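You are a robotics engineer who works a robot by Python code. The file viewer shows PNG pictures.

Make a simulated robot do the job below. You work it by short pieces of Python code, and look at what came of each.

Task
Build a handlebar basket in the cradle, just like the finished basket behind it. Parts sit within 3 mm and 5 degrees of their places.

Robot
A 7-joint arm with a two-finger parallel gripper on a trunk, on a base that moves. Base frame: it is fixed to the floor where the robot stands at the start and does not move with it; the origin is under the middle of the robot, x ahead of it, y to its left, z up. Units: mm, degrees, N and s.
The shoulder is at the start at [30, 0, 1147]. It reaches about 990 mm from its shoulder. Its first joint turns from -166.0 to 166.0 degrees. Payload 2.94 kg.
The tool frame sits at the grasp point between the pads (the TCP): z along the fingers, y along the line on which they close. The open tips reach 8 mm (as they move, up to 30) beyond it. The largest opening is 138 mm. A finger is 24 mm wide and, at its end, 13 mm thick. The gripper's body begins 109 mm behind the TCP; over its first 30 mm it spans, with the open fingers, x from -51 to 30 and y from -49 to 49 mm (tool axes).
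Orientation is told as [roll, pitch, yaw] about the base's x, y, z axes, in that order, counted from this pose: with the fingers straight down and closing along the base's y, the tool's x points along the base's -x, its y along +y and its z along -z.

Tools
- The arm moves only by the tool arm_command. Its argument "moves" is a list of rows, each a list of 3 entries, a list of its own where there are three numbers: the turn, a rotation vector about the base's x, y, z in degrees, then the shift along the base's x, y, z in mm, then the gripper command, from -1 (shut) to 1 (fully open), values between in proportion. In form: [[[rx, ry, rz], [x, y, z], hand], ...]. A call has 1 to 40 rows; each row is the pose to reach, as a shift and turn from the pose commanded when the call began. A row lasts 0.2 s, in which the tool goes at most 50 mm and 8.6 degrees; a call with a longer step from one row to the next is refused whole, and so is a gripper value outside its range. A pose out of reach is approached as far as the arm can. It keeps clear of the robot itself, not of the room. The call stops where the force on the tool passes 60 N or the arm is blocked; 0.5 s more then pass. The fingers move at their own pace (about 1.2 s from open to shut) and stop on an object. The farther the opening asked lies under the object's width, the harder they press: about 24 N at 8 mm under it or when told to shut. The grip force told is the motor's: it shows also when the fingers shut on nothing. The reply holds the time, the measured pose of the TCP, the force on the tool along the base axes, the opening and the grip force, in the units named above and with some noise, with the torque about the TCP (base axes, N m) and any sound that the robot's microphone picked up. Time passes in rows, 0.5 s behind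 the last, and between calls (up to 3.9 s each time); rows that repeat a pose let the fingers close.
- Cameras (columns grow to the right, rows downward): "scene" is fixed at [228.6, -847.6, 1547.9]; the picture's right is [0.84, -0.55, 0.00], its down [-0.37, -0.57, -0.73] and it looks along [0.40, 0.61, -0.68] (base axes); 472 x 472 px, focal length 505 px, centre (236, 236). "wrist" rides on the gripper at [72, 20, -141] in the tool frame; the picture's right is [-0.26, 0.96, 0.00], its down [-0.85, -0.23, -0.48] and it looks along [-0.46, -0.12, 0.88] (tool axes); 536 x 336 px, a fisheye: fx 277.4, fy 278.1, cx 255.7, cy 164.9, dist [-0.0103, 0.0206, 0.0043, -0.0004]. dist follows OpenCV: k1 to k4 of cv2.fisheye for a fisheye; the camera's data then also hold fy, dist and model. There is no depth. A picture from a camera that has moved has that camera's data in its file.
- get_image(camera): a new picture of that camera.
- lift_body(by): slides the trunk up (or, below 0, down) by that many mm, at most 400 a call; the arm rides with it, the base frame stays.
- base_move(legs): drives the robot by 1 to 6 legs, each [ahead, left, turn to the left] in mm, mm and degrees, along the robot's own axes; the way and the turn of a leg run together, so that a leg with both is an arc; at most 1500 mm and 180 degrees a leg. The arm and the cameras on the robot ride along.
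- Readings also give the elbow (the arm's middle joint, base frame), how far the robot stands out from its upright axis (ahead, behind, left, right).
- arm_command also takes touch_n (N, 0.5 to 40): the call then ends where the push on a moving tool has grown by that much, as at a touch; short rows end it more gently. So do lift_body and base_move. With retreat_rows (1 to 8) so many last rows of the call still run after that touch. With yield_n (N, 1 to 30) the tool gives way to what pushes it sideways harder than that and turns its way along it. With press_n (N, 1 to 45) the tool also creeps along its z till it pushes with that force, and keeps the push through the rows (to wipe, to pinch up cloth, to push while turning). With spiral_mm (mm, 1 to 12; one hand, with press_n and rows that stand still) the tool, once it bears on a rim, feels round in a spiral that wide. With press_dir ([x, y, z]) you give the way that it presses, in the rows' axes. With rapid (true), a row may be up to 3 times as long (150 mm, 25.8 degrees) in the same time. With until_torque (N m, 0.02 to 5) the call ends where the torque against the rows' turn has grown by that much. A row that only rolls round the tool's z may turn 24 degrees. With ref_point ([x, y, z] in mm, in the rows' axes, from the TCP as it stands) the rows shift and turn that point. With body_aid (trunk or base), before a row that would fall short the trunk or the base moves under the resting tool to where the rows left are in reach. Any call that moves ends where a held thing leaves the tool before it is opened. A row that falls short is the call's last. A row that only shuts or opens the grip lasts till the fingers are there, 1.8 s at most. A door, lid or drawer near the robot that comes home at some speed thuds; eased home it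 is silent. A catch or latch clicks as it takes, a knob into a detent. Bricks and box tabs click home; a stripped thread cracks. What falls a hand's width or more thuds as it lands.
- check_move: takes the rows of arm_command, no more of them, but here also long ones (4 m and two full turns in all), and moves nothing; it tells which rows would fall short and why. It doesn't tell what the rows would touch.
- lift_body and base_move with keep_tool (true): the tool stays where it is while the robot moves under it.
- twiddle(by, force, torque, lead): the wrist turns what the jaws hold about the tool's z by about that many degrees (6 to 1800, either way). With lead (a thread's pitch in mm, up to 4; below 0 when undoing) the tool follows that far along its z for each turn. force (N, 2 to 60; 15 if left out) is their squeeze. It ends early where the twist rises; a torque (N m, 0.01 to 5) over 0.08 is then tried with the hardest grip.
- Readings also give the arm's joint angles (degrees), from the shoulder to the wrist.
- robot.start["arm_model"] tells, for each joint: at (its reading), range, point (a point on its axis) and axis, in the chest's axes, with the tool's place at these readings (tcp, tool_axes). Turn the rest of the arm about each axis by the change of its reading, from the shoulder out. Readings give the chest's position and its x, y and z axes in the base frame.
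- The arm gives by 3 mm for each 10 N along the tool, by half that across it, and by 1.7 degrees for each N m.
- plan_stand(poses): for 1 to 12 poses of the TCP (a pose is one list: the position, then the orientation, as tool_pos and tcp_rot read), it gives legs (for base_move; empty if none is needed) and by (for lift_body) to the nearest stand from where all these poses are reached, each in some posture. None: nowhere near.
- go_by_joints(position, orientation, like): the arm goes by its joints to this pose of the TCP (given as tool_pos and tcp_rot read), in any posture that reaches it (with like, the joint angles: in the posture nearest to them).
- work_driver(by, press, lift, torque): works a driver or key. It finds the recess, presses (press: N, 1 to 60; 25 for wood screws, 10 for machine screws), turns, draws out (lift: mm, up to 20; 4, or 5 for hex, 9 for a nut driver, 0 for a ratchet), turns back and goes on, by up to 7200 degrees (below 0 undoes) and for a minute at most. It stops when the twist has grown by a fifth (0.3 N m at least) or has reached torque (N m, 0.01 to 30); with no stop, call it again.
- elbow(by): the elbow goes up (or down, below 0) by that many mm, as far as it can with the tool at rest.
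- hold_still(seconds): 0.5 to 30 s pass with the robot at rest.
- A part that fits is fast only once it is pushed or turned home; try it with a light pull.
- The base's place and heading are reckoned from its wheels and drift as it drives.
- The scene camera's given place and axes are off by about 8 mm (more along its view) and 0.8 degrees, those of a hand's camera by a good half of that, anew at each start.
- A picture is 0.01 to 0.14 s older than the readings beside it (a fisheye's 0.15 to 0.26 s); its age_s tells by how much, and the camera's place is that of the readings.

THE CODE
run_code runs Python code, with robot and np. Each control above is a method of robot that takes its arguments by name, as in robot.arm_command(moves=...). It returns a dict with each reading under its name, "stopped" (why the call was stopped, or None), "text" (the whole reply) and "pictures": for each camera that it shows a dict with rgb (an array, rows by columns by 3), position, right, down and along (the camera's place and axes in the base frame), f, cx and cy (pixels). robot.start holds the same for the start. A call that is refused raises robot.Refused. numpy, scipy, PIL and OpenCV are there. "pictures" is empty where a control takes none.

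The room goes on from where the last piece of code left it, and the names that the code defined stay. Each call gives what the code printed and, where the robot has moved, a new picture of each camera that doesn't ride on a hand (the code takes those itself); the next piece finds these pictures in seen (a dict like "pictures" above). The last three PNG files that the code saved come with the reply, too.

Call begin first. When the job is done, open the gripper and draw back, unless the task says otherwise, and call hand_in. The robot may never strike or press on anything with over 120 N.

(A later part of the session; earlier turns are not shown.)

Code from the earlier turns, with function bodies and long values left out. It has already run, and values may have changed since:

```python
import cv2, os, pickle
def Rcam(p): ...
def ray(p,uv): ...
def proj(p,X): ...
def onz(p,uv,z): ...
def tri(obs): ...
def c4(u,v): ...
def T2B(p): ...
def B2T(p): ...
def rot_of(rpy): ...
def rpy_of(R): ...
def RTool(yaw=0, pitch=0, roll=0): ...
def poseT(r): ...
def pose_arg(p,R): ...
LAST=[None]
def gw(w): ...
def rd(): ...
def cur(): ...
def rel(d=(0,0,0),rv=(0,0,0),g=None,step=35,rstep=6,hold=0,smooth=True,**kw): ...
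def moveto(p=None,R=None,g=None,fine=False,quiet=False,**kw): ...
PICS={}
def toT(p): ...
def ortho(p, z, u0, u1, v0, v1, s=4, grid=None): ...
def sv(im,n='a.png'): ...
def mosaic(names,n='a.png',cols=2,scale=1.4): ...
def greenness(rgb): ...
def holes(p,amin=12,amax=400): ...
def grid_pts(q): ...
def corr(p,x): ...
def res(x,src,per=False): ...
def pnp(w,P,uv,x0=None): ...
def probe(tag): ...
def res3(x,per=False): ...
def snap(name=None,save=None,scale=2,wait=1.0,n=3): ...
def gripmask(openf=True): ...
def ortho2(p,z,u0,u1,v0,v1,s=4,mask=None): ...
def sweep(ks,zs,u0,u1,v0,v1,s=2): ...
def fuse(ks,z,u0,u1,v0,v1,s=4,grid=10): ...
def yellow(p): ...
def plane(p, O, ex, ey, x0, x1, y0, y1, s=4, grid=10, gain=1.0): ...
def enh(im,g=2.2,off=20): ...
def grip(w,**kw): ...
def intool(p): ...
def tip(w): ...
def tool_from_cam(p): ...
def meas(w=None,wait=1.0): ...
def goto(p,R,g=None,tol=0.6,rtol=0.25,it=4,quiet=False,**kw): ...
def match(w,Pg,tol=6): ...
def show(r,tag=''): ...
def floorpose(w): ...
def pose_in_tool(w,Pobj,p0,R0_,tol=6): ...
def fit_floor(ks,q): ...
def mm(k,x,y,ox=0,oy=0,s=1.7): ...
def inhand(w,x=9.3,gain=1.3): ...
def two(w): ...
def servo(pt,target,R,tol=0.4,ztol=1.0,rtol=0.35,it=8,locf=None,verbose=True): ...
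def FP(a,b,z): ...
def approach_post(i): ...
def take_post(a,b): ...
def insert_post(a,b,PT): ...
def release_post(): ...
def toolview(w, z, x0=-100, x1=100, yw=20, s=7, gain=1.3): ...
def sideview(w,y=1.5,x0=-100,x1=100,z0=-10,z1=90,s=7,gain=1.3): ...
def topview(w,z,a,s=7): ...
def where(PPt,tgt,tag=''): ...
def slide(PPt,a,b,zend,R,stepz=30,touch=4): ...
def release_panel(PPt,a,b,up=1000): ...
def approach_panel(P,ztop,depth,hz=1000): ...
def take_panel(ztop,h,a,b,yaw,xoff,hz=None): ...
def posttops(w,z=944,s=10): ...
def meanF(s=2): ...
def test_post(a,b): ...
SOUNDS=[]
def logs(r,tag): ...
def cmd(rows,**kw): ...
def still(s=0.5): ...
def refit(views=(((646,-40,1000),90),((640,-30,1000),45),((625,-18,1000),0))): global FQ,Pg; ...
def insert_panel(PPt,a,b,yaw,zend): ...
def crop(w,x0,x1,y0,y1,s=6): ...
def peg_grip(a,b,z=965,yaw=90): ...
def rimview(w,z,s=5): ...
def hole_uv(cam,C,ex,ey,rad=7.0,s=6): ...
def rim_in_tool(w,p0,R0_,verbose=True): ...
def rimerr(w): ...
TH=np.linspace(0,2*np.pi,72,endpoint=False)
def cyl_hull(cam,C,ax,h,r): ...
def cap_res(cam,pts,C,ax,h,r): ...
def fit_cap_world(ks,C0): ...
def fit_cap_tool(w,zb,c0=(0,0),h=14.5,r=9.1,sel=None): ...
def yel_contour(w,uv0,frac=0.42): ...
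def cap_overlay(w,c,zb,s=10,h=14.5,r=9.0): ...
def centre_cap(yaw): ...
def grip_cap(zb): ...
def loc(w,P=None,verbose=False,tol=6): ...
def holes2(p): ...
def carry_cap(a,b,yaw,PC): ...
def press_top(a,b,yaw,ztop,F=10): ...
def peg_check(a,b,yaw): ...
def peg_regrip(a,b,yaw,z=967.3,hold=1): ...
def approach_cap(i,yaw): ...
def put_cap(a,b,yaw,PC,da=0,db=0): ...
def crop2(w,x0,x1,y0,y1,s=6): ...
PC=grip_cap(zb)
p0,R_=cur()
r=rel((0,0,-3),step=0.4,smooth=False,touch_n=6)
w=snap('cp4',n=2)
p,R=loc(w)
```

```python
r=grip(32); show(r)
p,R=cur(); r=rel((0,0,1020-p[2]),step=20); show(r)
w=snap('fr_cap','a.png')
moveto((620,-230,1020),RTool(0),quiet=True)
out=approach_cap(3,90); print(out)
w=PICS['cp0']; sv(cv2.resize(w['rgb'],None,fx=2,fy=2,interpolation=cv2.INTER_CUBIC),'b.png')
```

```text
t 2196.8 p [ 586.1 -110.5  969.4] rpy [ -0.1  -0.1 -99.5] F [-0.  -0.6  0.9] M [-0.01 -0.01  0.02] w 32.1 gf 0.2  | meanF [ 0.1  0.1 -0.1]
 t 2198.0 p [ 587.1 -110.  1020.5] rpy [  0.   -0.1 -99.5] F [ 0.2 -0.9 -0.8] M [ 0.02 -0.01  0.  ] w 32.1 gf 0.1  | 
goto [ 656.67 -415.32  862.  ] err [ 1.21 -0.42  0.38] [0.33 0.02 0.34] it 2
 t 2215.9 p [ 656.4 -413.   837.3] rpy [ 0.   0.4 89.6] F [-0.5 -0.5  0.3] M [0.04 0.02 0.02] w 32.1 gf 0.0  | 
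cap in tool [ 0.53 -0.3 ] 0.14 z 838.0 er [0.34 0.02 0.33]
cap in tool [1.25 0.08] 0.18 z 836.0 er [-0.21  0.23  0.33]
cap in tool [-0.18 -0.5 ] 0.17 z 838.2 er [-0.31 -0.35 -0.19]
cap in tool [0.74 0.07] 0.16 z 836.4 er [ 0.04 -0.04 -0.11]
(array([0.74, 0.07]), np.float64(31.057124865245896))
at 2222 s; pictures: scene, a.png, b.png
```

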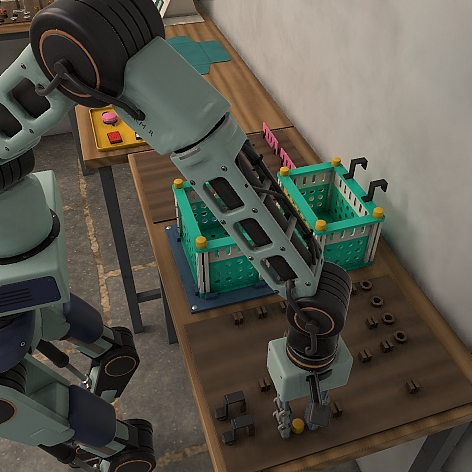

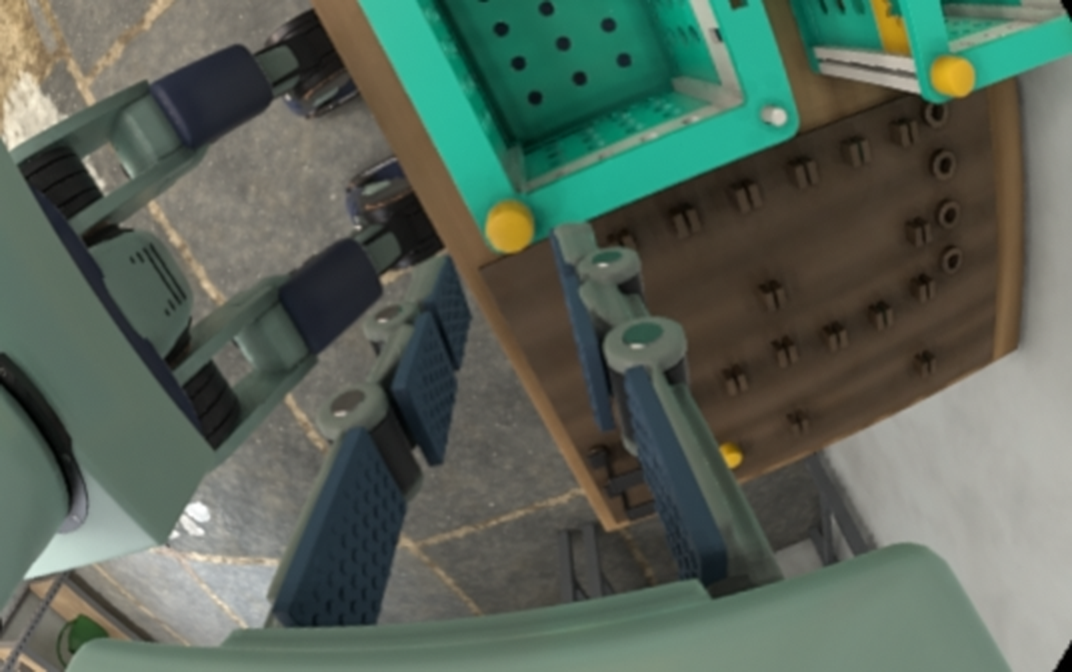

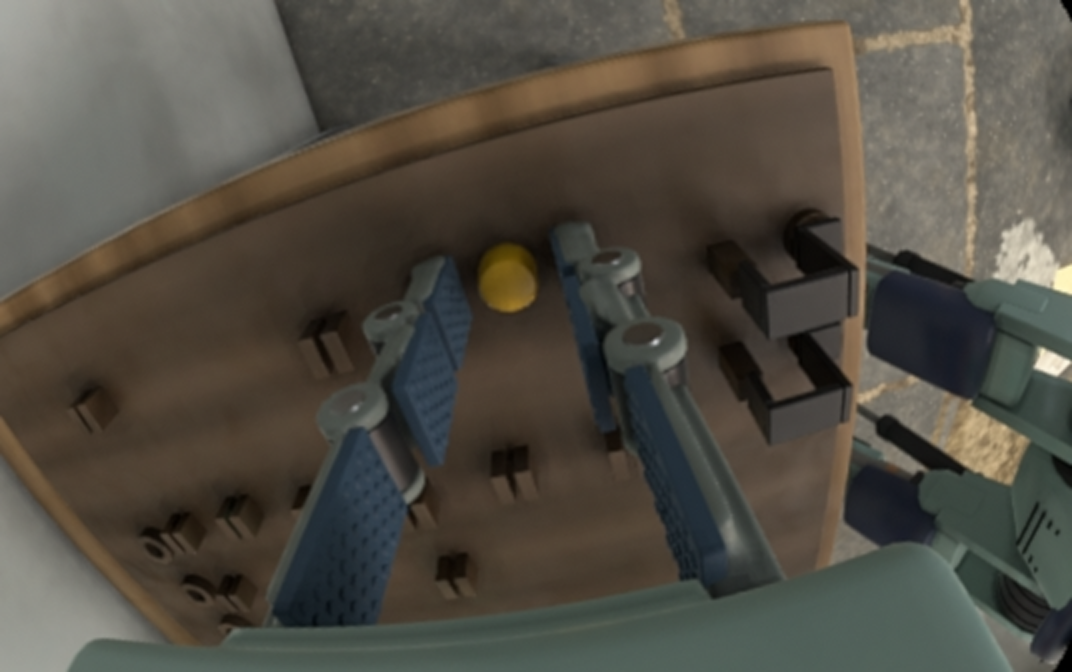

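```python
PICS['hk_a']=PICS['cp0']
c,zb=out
PC=grip_cap(zb); print(PC)
import shutil; shutil.copy('a.png','c.png')
PC[1]=0.2
p0,R_=cur()
moveto((p0[0],p0[1],1020),R_,step=25,quiet=True)
moveto((640,-300,1020),RTool(20),quiet=True)
carry_cap(60,-90,-45,PC); show(LAST[0]); print(LAST[0]['joint angles'])
```

```text
t 2223.6 p [ 657.2 -413.7  836.8] rpy [-0.1  0.  90.1] F [ 1.1  0.3 -0.4] M [ 0.01 -0.02  0.02] w 18.7 gf 24.0  | meanF [-0.  -0.1  0.1]
 t 2226.8 p [ 658.1 -413.9  864. ] rpy [ 0.2  0.  90.2] F [ 0.1 -0.1 -0.8] M [ 0.01 -0.02  0.01] w 18.7 gf 24.1  | 
held [0.62 0.54] 0.6668587556354448 31.082122814478623
[ 0.62  0.54 31.08]
 servo 0 e [ 1.98  0.03 -4.29] er [ 0.21 -0.02  0.06]
 servo 1 e [-0.15 -0.1  -0.42] er [ 0.13  0.04 -0.  ]
loc n 7 dx [ 0.34  0.32  0.73  0.01  0.01 -0.09] rms 0.05520242545636085 area 0.83
 t 2242.4 p [ 707.3 -109.3 1015.6] rpy [  0.   -0.1 -44.4] F [-0.1 -0.1  0.4] M [ 0.02 -0.    0.03] w 18.7 gf 24.1  | meanF [-0.1  0.1  0.1]
[9.1, 16.1, 3.4, 113.7, -1.5, 50.2, 39.6]
at 2242 s; pictures: scene, c.png, b.png, a.png
```

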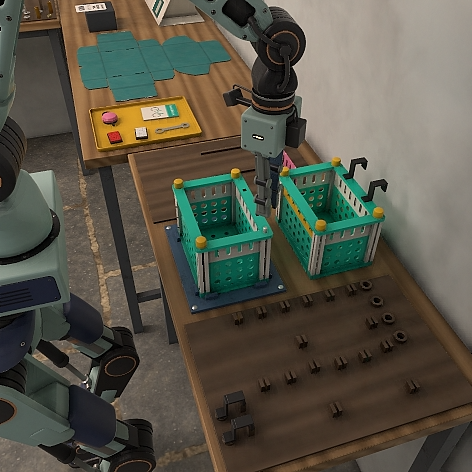

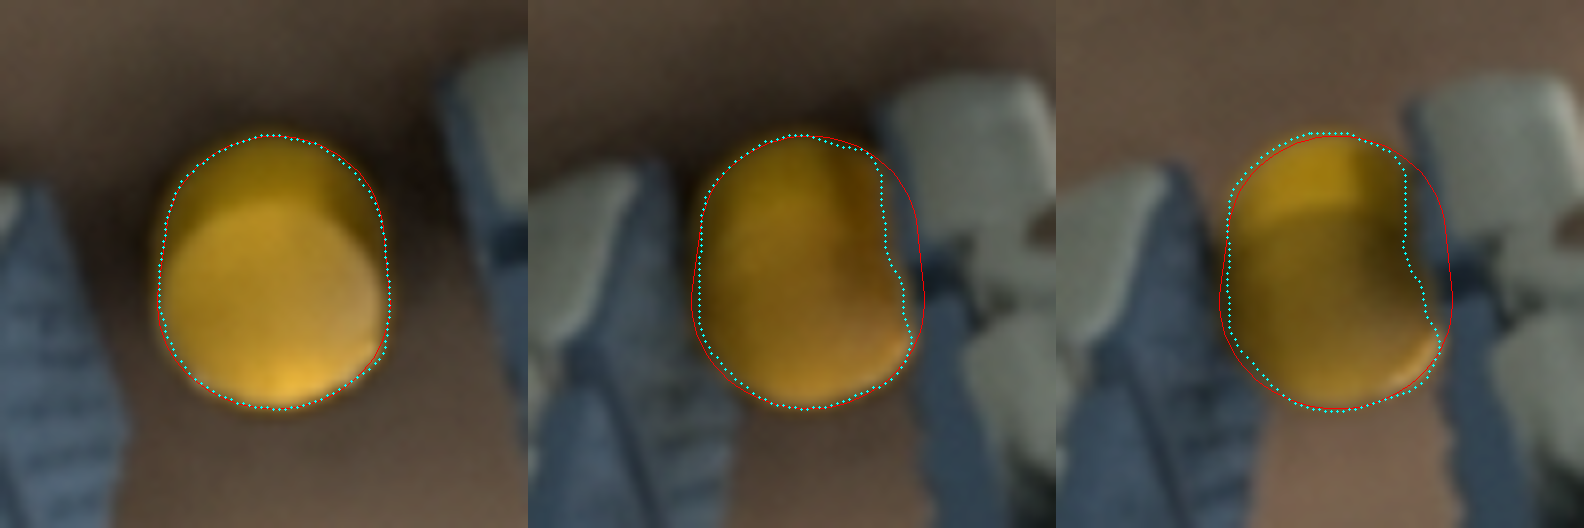

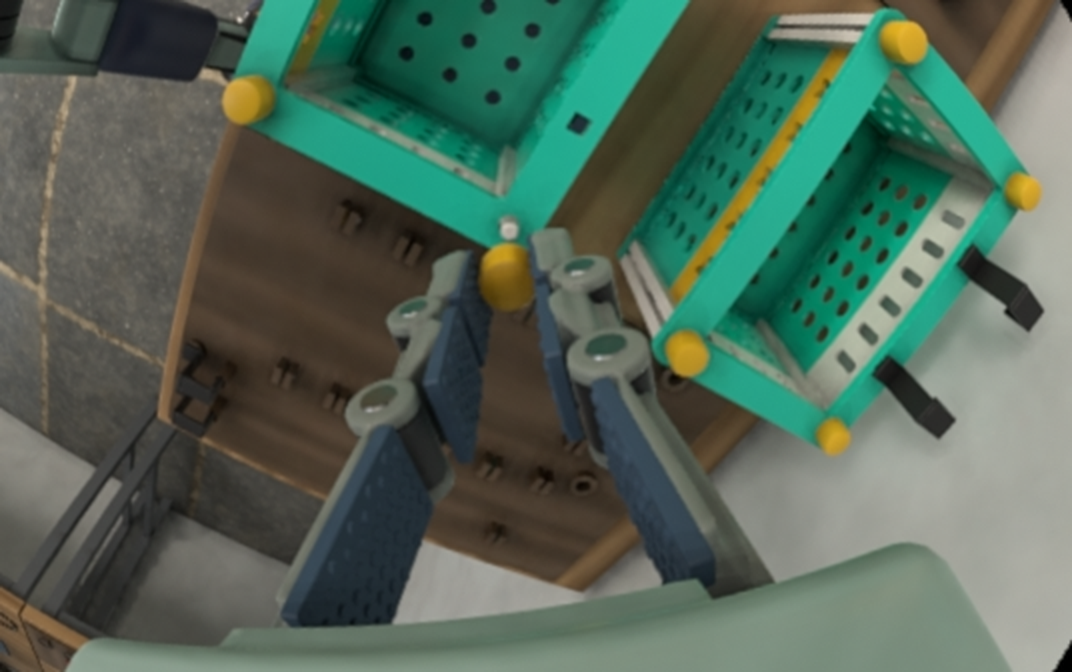

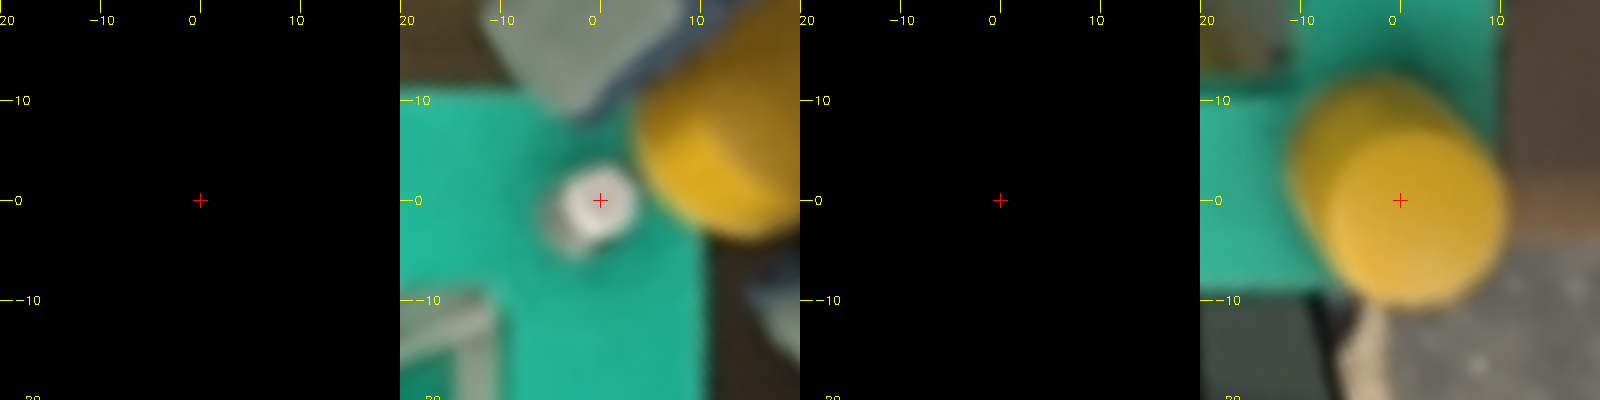

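```python
q,r=put_cap(60,-90,-45,PC,0,0); show(r)
```

```text
servo 0 e [-0.82  0.66 -6.48] er [ 0.2  -0.06  0.09]
 servo 3 e [-0.05 -0.2   0.06] er [ 0.21 -0.   -0.  ]
  cap at [  0.09   0.25 946.1 ] [-0.26  0.26  0.14] 
  cap at [  0.29   0.04 943.94] [-0.06 -0.09  0.08] 
  cap at [  0.06   0.07 941.9 ] [ 0.1   0.01 -0.18] 
  cap at [  0.03   0.18 940.38] [-0.15  0.28 -0.09] 
  cap at [ -0.08   0.04 937.68] [-0.19 -0.04 -0.27] 
   !!! 2270.3 move heard: snap
  cap at [ -0.02   0.37 937.53] [0.43 0.77 2.37] STOP
 t 2270.3 p [ 706.3 -108.8  968. ] rpy [ -0.2  -0.1 -44.6] F [0.5 0.  2.1] M [0.02 0.08 0.03] w 18.7 gf 24.0 | STOP: stopped in row 4: the force on the tool changed by as much as was asked; the commanded pose now lies on the ro | heard: snap
at 2272 s; pictures: scene, b.png
```

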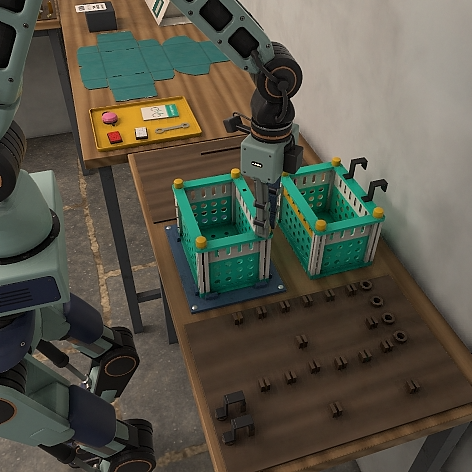

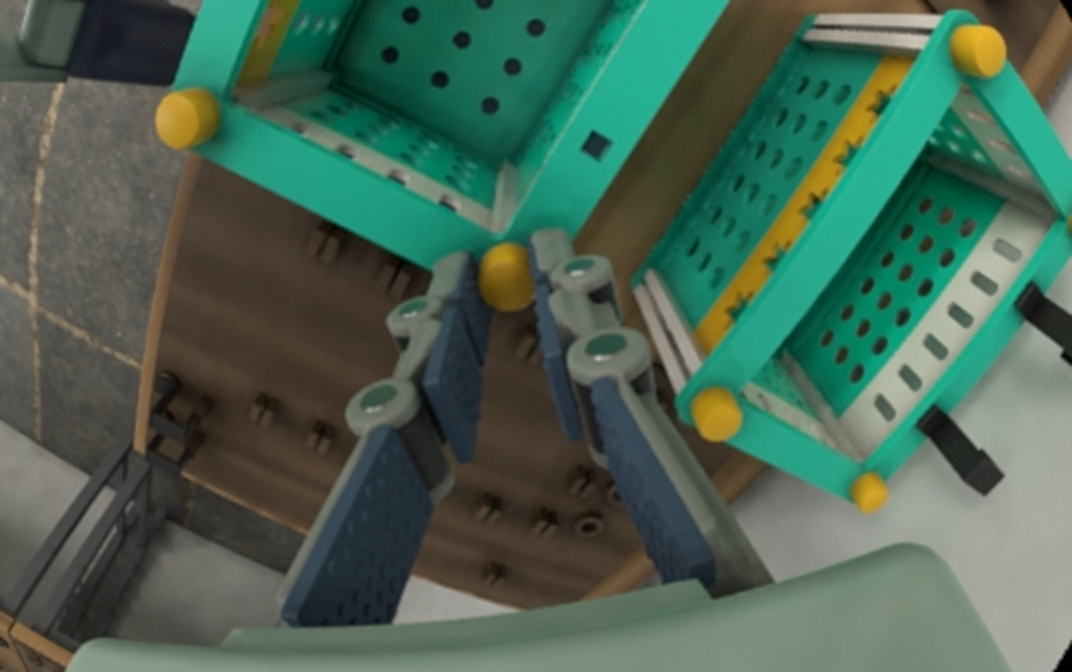

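```python
r=rel((0,0,-2.5),step=0.4,smooth=False,touch_n=5); show(r)
r=grip(32); show(r)
p,R=cur(); r=rel((0,0,1030-p[2]),step=20); show(r)
moveto((640,-260,1030),RTool(0),quiet=True)
for s in SOUNDS: print(s)
```

```text
t 2274.4 p [ 706.2 -108.9  968. ] rpy [ -0.2  -0.1 -44.6] F [0.7 0.3 1. ] M [0.01 0.   0.  ] w 18.3 gf 23.6 | STOP: stopped in row 7: the force on the tool changed by as much as was asked; the commanded pose now lies on the ro | 
 t 2275.1 p [ 707.6 -109.8  968.2] rpy [  0.4   0.1 -44.6] F [0.3 0.2 0.1] M [0.03 0.02 0.  ] w 32.3 gf 0.0  | meanF [0.2 0.1 0.2]
 t 2276.5 p [ 705.1 -107.9 1029.8] rpy [  0.4   0.1 -44.6] F [ 0.2 -0.6 -0.2] M [-0.02 -0.01  0.  ] w 32.3 gf 0.1  | 
(832.7, 'move', 'heard: pop')
(860.7, 'move', 'heard: pop')
(885.0, 'move', 'heard: pop')
(904.2, 'move', 'heard: snap')
(920.9, 'move', 'heard: snap')
(946.3, 'move', 'heard: snap')
(1011.8, 'move', 'heard: pop, pop')
(1112.0, 'move', 'heard: pop, pop')
(1457.1, 'move', 'heard: snap')
(1472.1, 'move', 'heard: snap')
(1491.6, 'move', 'heard: snap')
(1512.1, 'move', 'heard: snap')
(1718.4, 'move', 'heard: pop, snap')
(1764.3, 'move', 'heard: pop')
(1810.9, 'move', 'heard: pop')
(1860.2, 'move', 'heard: pop, snap')
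(1861.6, 'move', 'heard: pop')
(1901.4, 'move', 'heard: snap')
(1938.0, 'move', 'heard: snap')
(1971.8, 'move', 'heard: snap')
(2006.9, 'move', 'heard: pop')
(2036.8, 'move', 'heard: snap')
(2095.4, 'move', 'heard: pop')
(2108.7, 'move', 'heard: snap')
(2175.2, 'still', 'heard: pop')
(2190.5, 'move', 'heard: snap, snap')
(2270.3, 'move', 'heard: snap')
at 2279 s; pictures: scene
```

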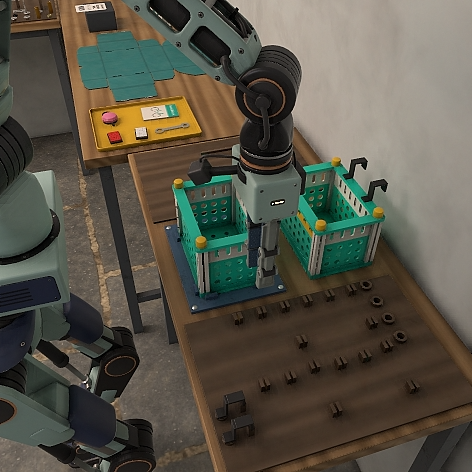

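```python
moveto((600,-330,1000),RTool(0),g=1.0,quiet=True)
views=[('k0',(575,-382,900),0,0),('k1',(545,-382,900),0,0),('k2',(565,-382,900),45,0),('k3',(565,-385,895),90,0),('k4',(565,-400,895),90,-25),('k5',(565,-410,885),90,-40)]
for n,P,y,pt in views:
    r=moveto(P,RTool(y,pt),g=1.0,quiet=True,step=25)
    if r['stopped']: break
    snap(n); print(n,LAST[0]['joint angles'])
mosaic([v[0] for v in views],'a.png',cols=2,scale=1.6)
```

```text
k0 [45.6, 29.7, -2.9, 116.6, 2.4, 33.7, -50.2]
k1 [48.5, 27.8, -3.0, 120.3, 2.4, 31.9, -53.3]
k2 [56.5, 29.9, 8.5, 117.6, -7.4, 33.2, -87.7]
k3 [65.4, 31.4, 19.4, 117.4, -18.1, 34.2, -123.4]
k4 [78.1, 47.5, 27.2, 95.0, -6.3, 62.1, -141.5]
k5 [78.5, 60.8, 27.4, 77.8, -3.2, 80.1, -145.2]
at 2297 s; pictures: scene, a.png
```

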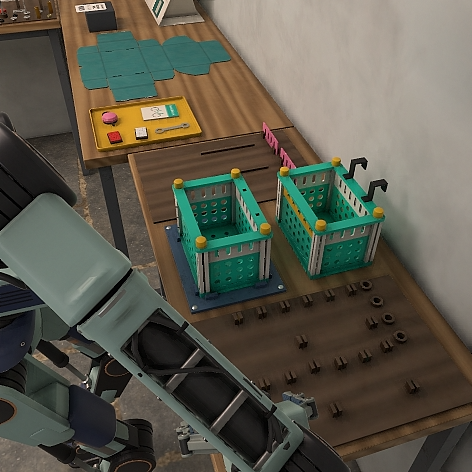

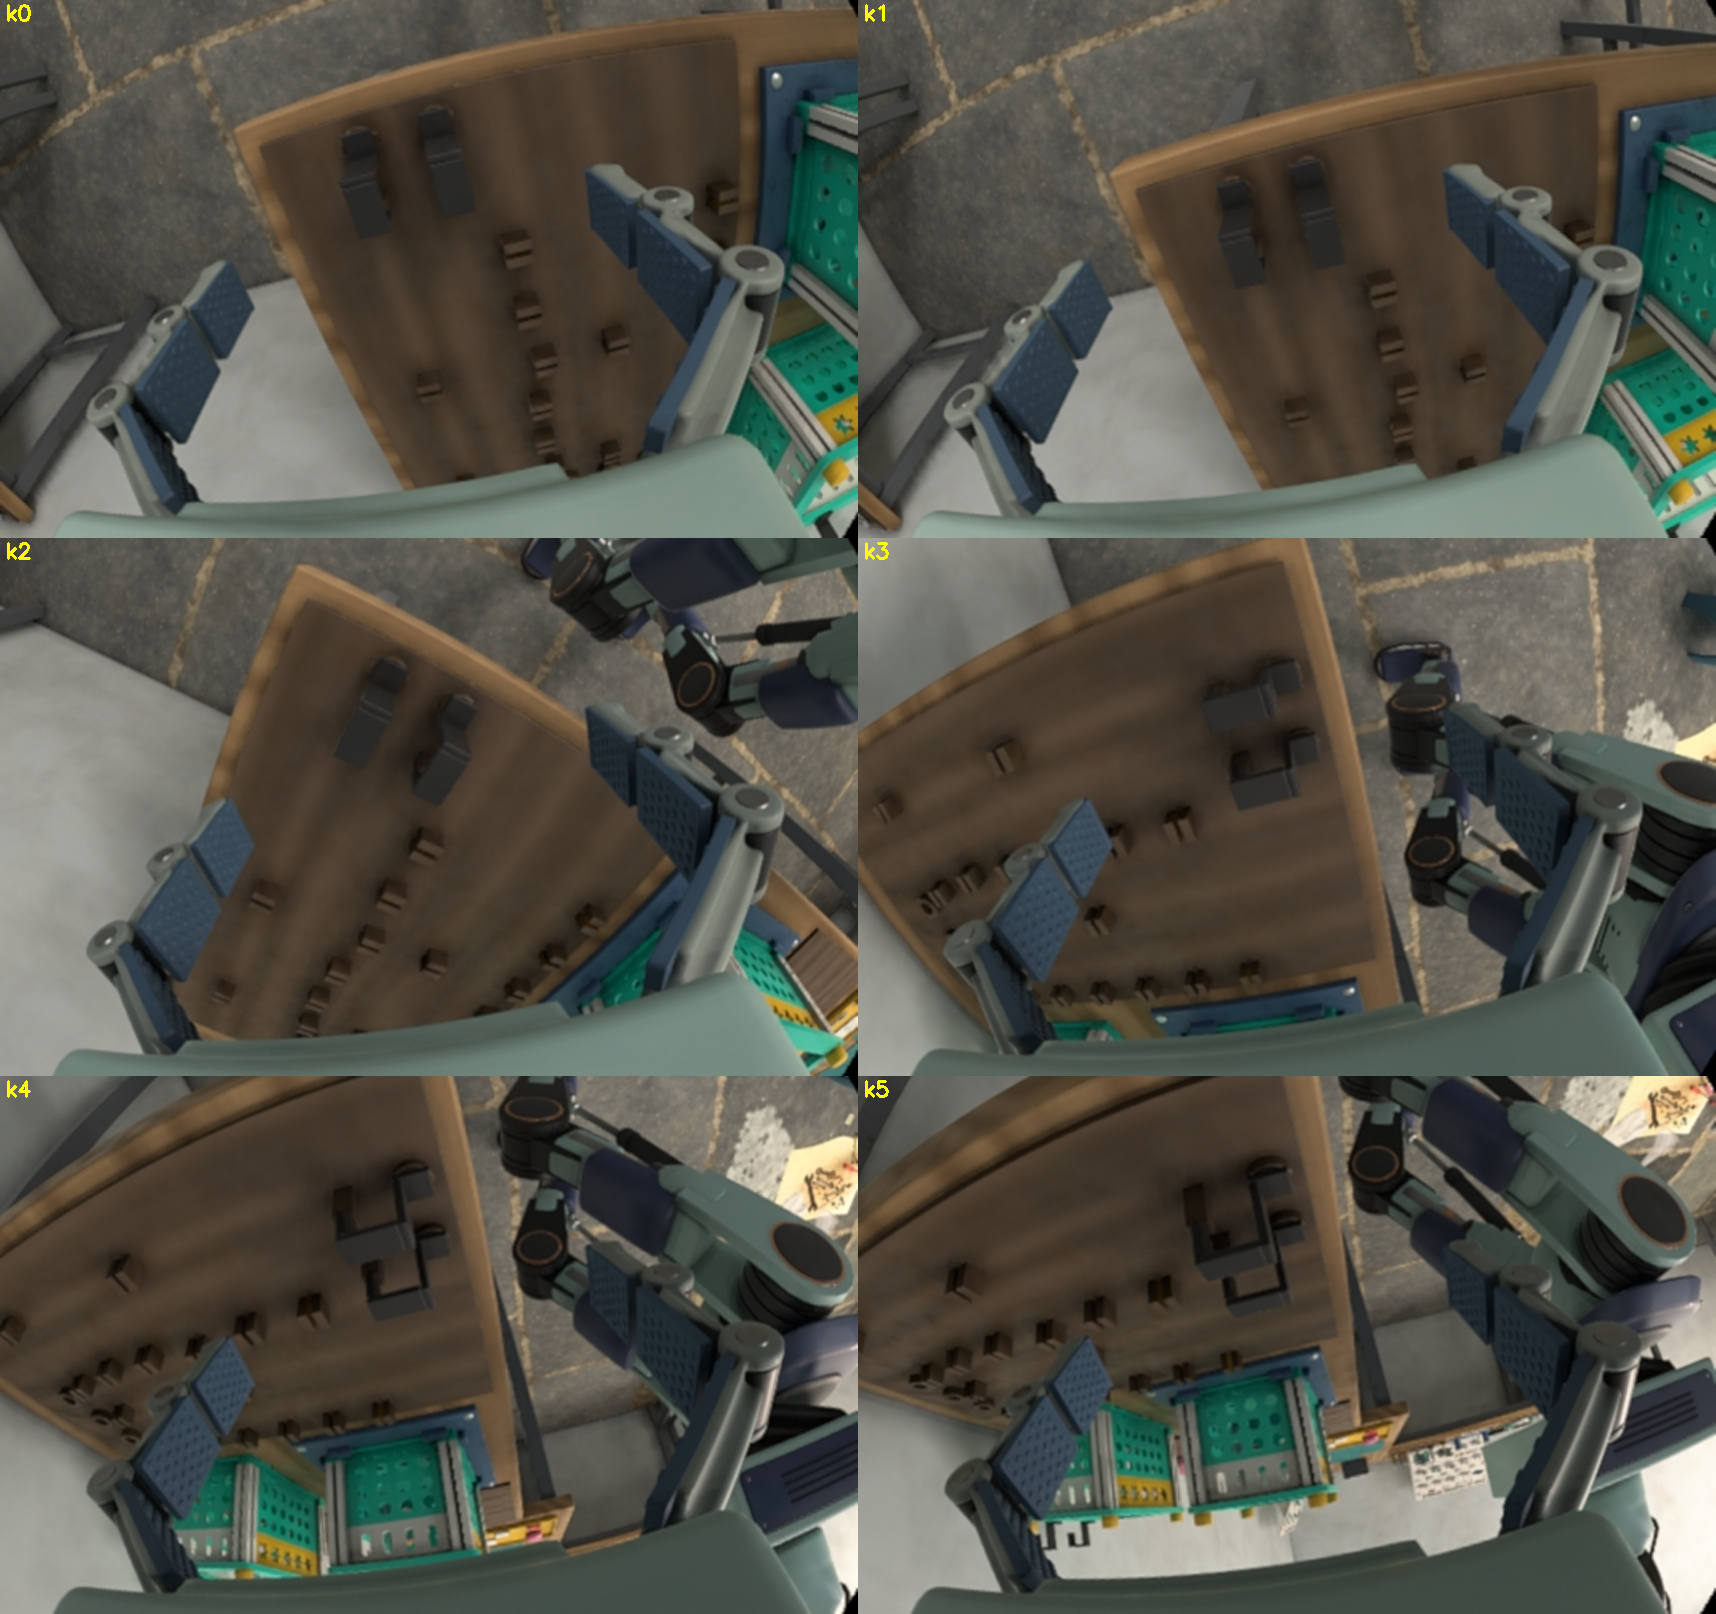

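```python
r=moveto((565,-395,865),RTool(90,-48),g=1.0,quiet=True,step=15,touch_n=5); show(r)
snap('k6',n=6)
def gam(im,g=0.6,k=1.5): return np.clip(255*((im/255.)*k)**g,0,255).astype(np.uint8)
def sideview(k,v,s=9): return plane(PICS[k],(0,v,0),(1,0,0),(0,0,1),525,610,795,875,s,gain=2.6)
sv(np.vstack([np.hstack([sideview('k5',-410),sideview('k6',-410)]),np.hstack([sideview('k4',-410),sideview('hk_a',-410)])]),'a.png')
sv(cv2.resize(enh(PICS['k6']['rgb'],2.4,5),None,fx=3,fy=3,interpolation=cv2.INTER_CUBIC),'b.png')
```

```text
t 2298.1 p [ 564.4 -395.   864.1] rpy [ -0.1 -48.   89.8] F [ 0.2 -0.1 -1.3] M [ 0.02  0.01 -0.01] w 138.0 gf 0.1  |
at 2299 s; pictures: scene, a.png, b.png
```

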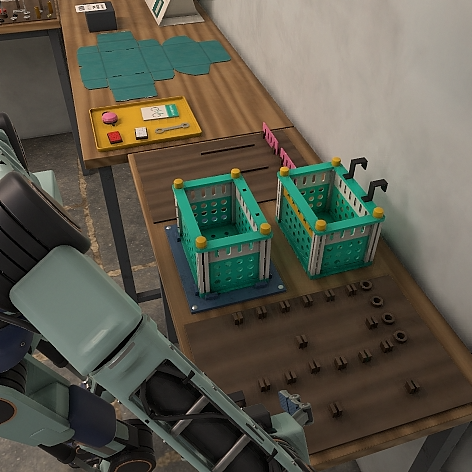

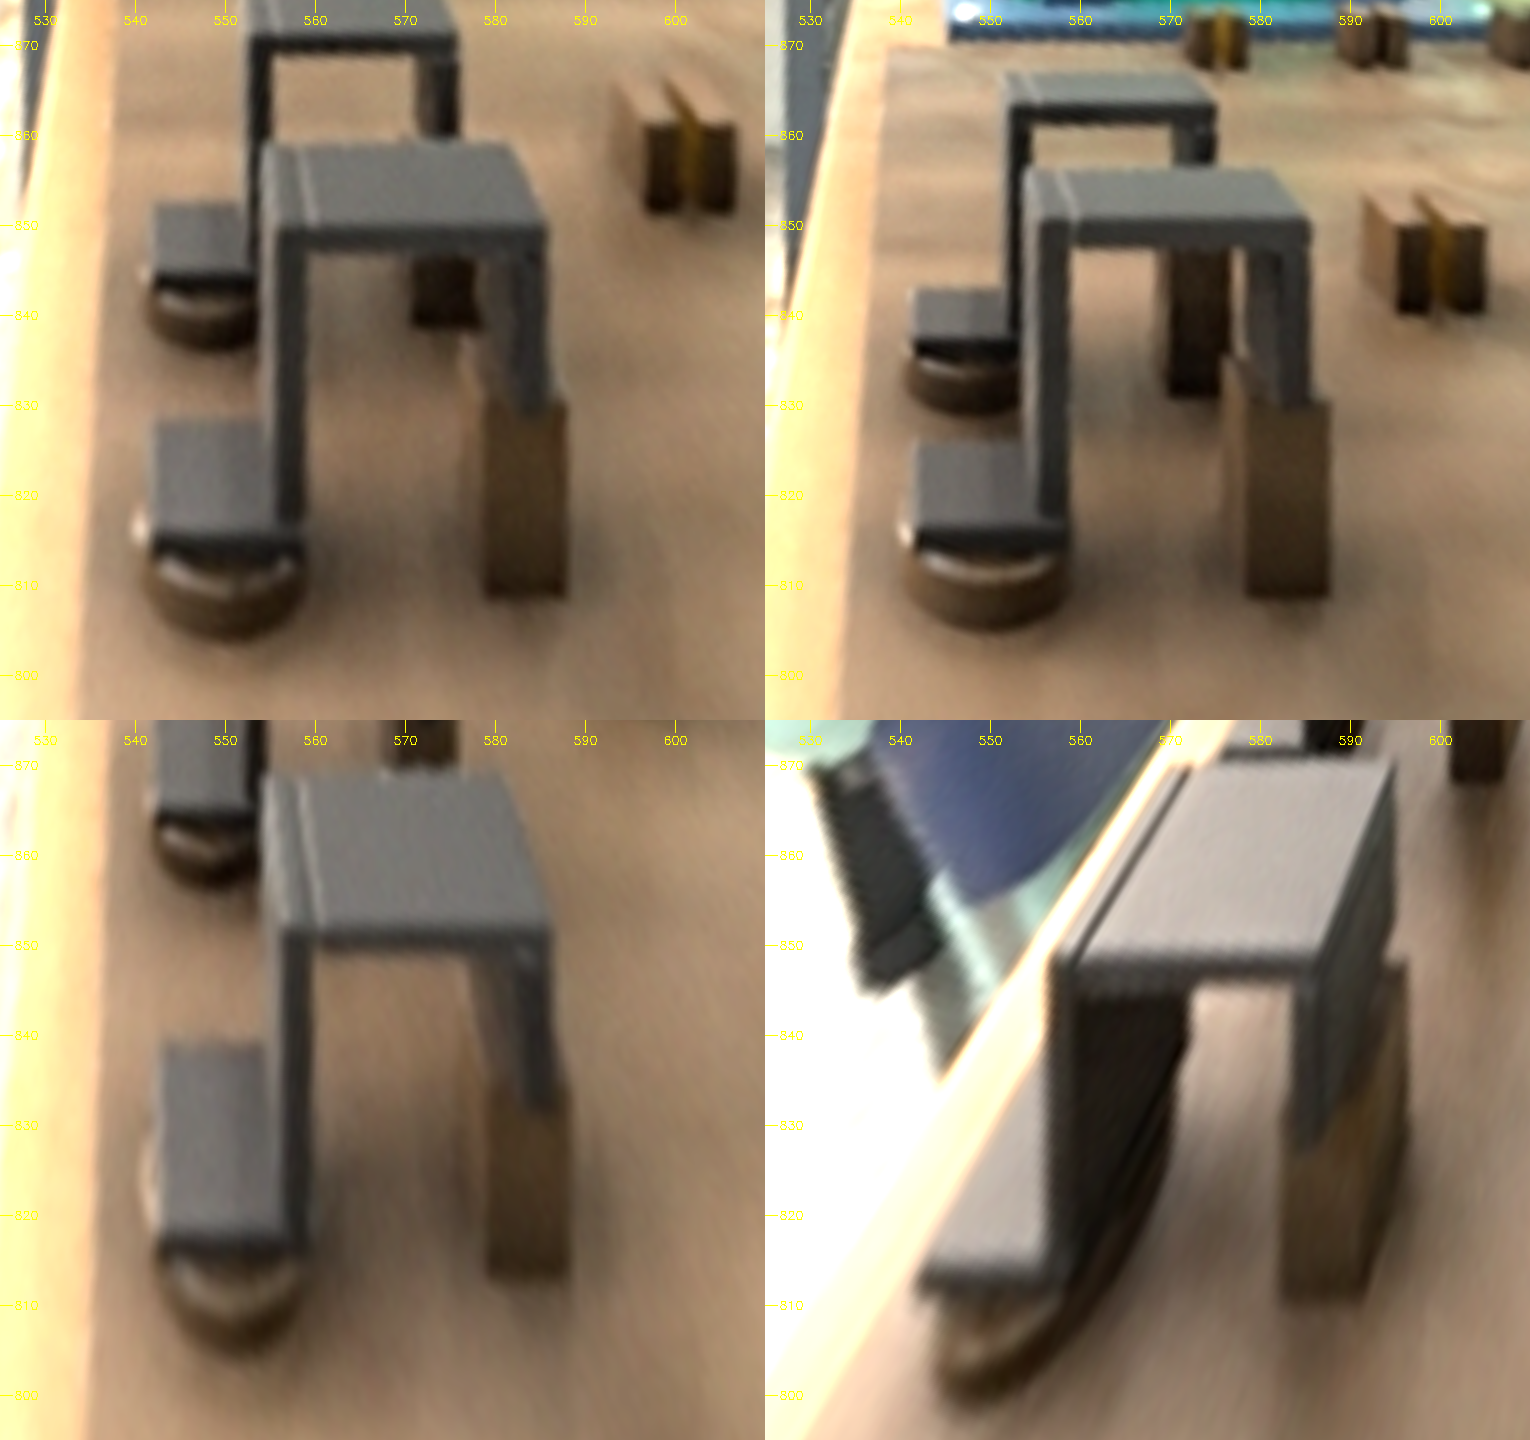

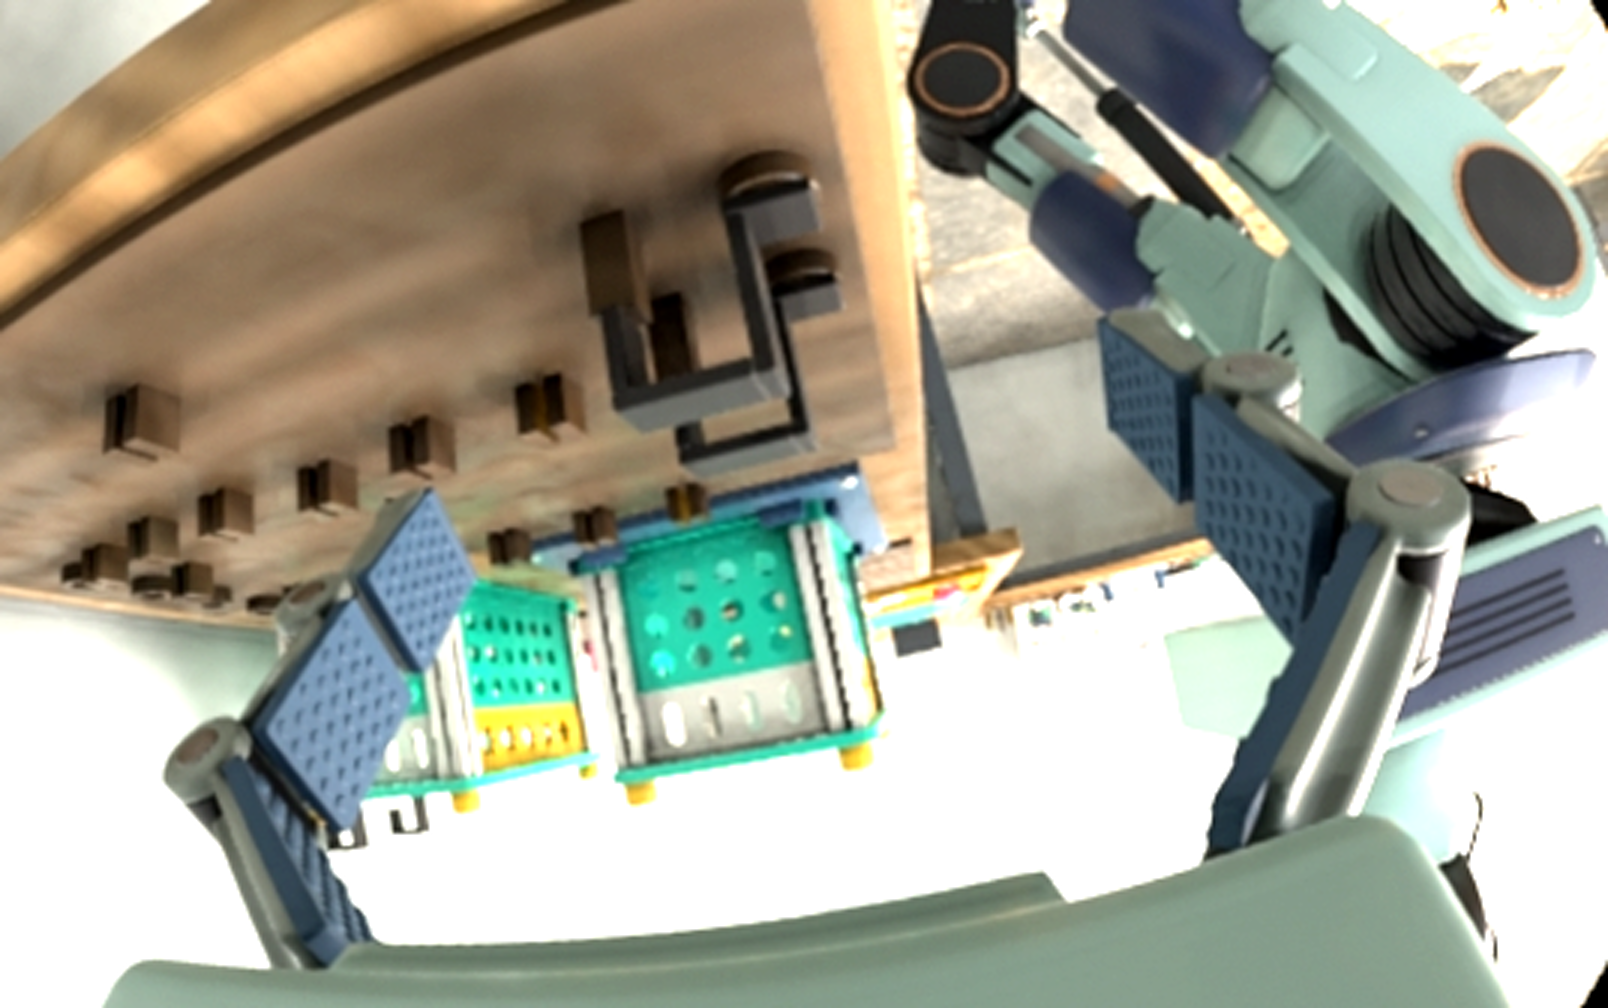

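```python
r=moveto((565,-400,895),RTool(90,-25),g=1.0,quiet=True,step=20)
r=moveto((565,-385,895),RTool(90,0),g=1.0,quiet=True,step=20)
r=moveto((565,-382,895),RTool(0,0),g=1.0,quiet=True,step=20)
views=[('k7',(555,-382,865),0,0),('k8',(555,-382,865),0,-25),('k9',(600,-382,870),0,0),('k10',(560,-382,870),-45,0)]
for n,P,y,pt in views:
    r=moveto(P,RTool(y,pt),g=1.0,quiet=True,step=20)
    if r['stopped']: break
    snap(n,n=6); print(n,LAST[0]['joint angles'])
def boxes_hook(D):
    f0,x1,t,hw,ft,H,L,lip=D
    return [((f0,x1+t),(-hw,hw),(0,ft)),((x1,x1+t),(-hw,hw),(0,H)),((x1,L),(-hw,hw),(H-t,H)),((L-t,L),(-hw,hw),(H-lip,H))]
def box_edges(b):
    E=[]
    for ax in range(3):
        o=[i for i in range(3) if i!=ax]
        for i in (0,1):
            for j in (0,1):
                p=np.zeros((2,3)); p[:,ax]=b[ax]; p[:,o[0]]=b[o[0]][i]; p[:,o[1]]=b[o[1]][j]; E.append(p)
    return E
def hook_overlay(w,O,R,D,s=8,half=(45,45),gain=2.6,ring=True):
    c=proj(w,O+R@[15,0,15]); x0,y0=int(c[0]-half[0]),int(c[1]-half[1])
    M=np.array([[1/s,0,x0],[0,1/s,y0]])
    im=cv2.warpAffine(w['rgb'].astype(np.float32),M,(2*half[0]*s,2*half[1]*s),flags=cv2.INTER_CUBIC|cv2.WARP_INVERSE_MAP)
    im=np.clip(im*gain,0,255).astype(np.uint8).copy()
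    for b in boxes_hook(D):
        for e in box_edges(b):
            q=(proj(w,O+np.linspace(e[0],e[1],6)@R.T)-[x0,y0])*s
            cv2.polylines(im,[np.round(q*16).astype(np.int32)],False,(255,0,0),1,cv2.LINE_AA,4)
    if ring:
        for z in (0,-7):
            q=(proj(w,O+np.c_[9.2*np.cos(TH),9.2*np.sin(TH),0*TH+z]@R.T)-[x0,y0])*s
            cv2.polylines(im,[np.round(q*16).astype(np.int32)],True,(0,255,255),1,cv2.LINE_AA,4)
    return im
D=[-8,6,3,7,2,36,36,21]
O=np.array([549.5,-406,812.5])
ims=[hook_overlay(PICS[k],O,np.eye(3),D,s=6) for k in ('k6','k4','k3','k7','k8','k10')]
sv(np.vstack([np.hstack(ims[:3]),np.hstack(ims[3:])]),'a.png')
mosaic([v[0] for v in views],'b.png',cols=2,scale=1.6)
```

```text
k7 [47.8, 33.1, -2.4, 119.5, 2.7, 27.5, -52.3]
k8 [96.4, 38.5, 35.5, 130.6, 15.9, 7.4, -84.3]
k9 [42.1, 35.5, -4.2, 113.1, 4.4, 31.4, -49.0]
k10 [37.1, 33.6, -14.6, 119.0, 16.5, 29.0, -19.2]
at 2318 s; pictures: scene, a.png, b.png
```

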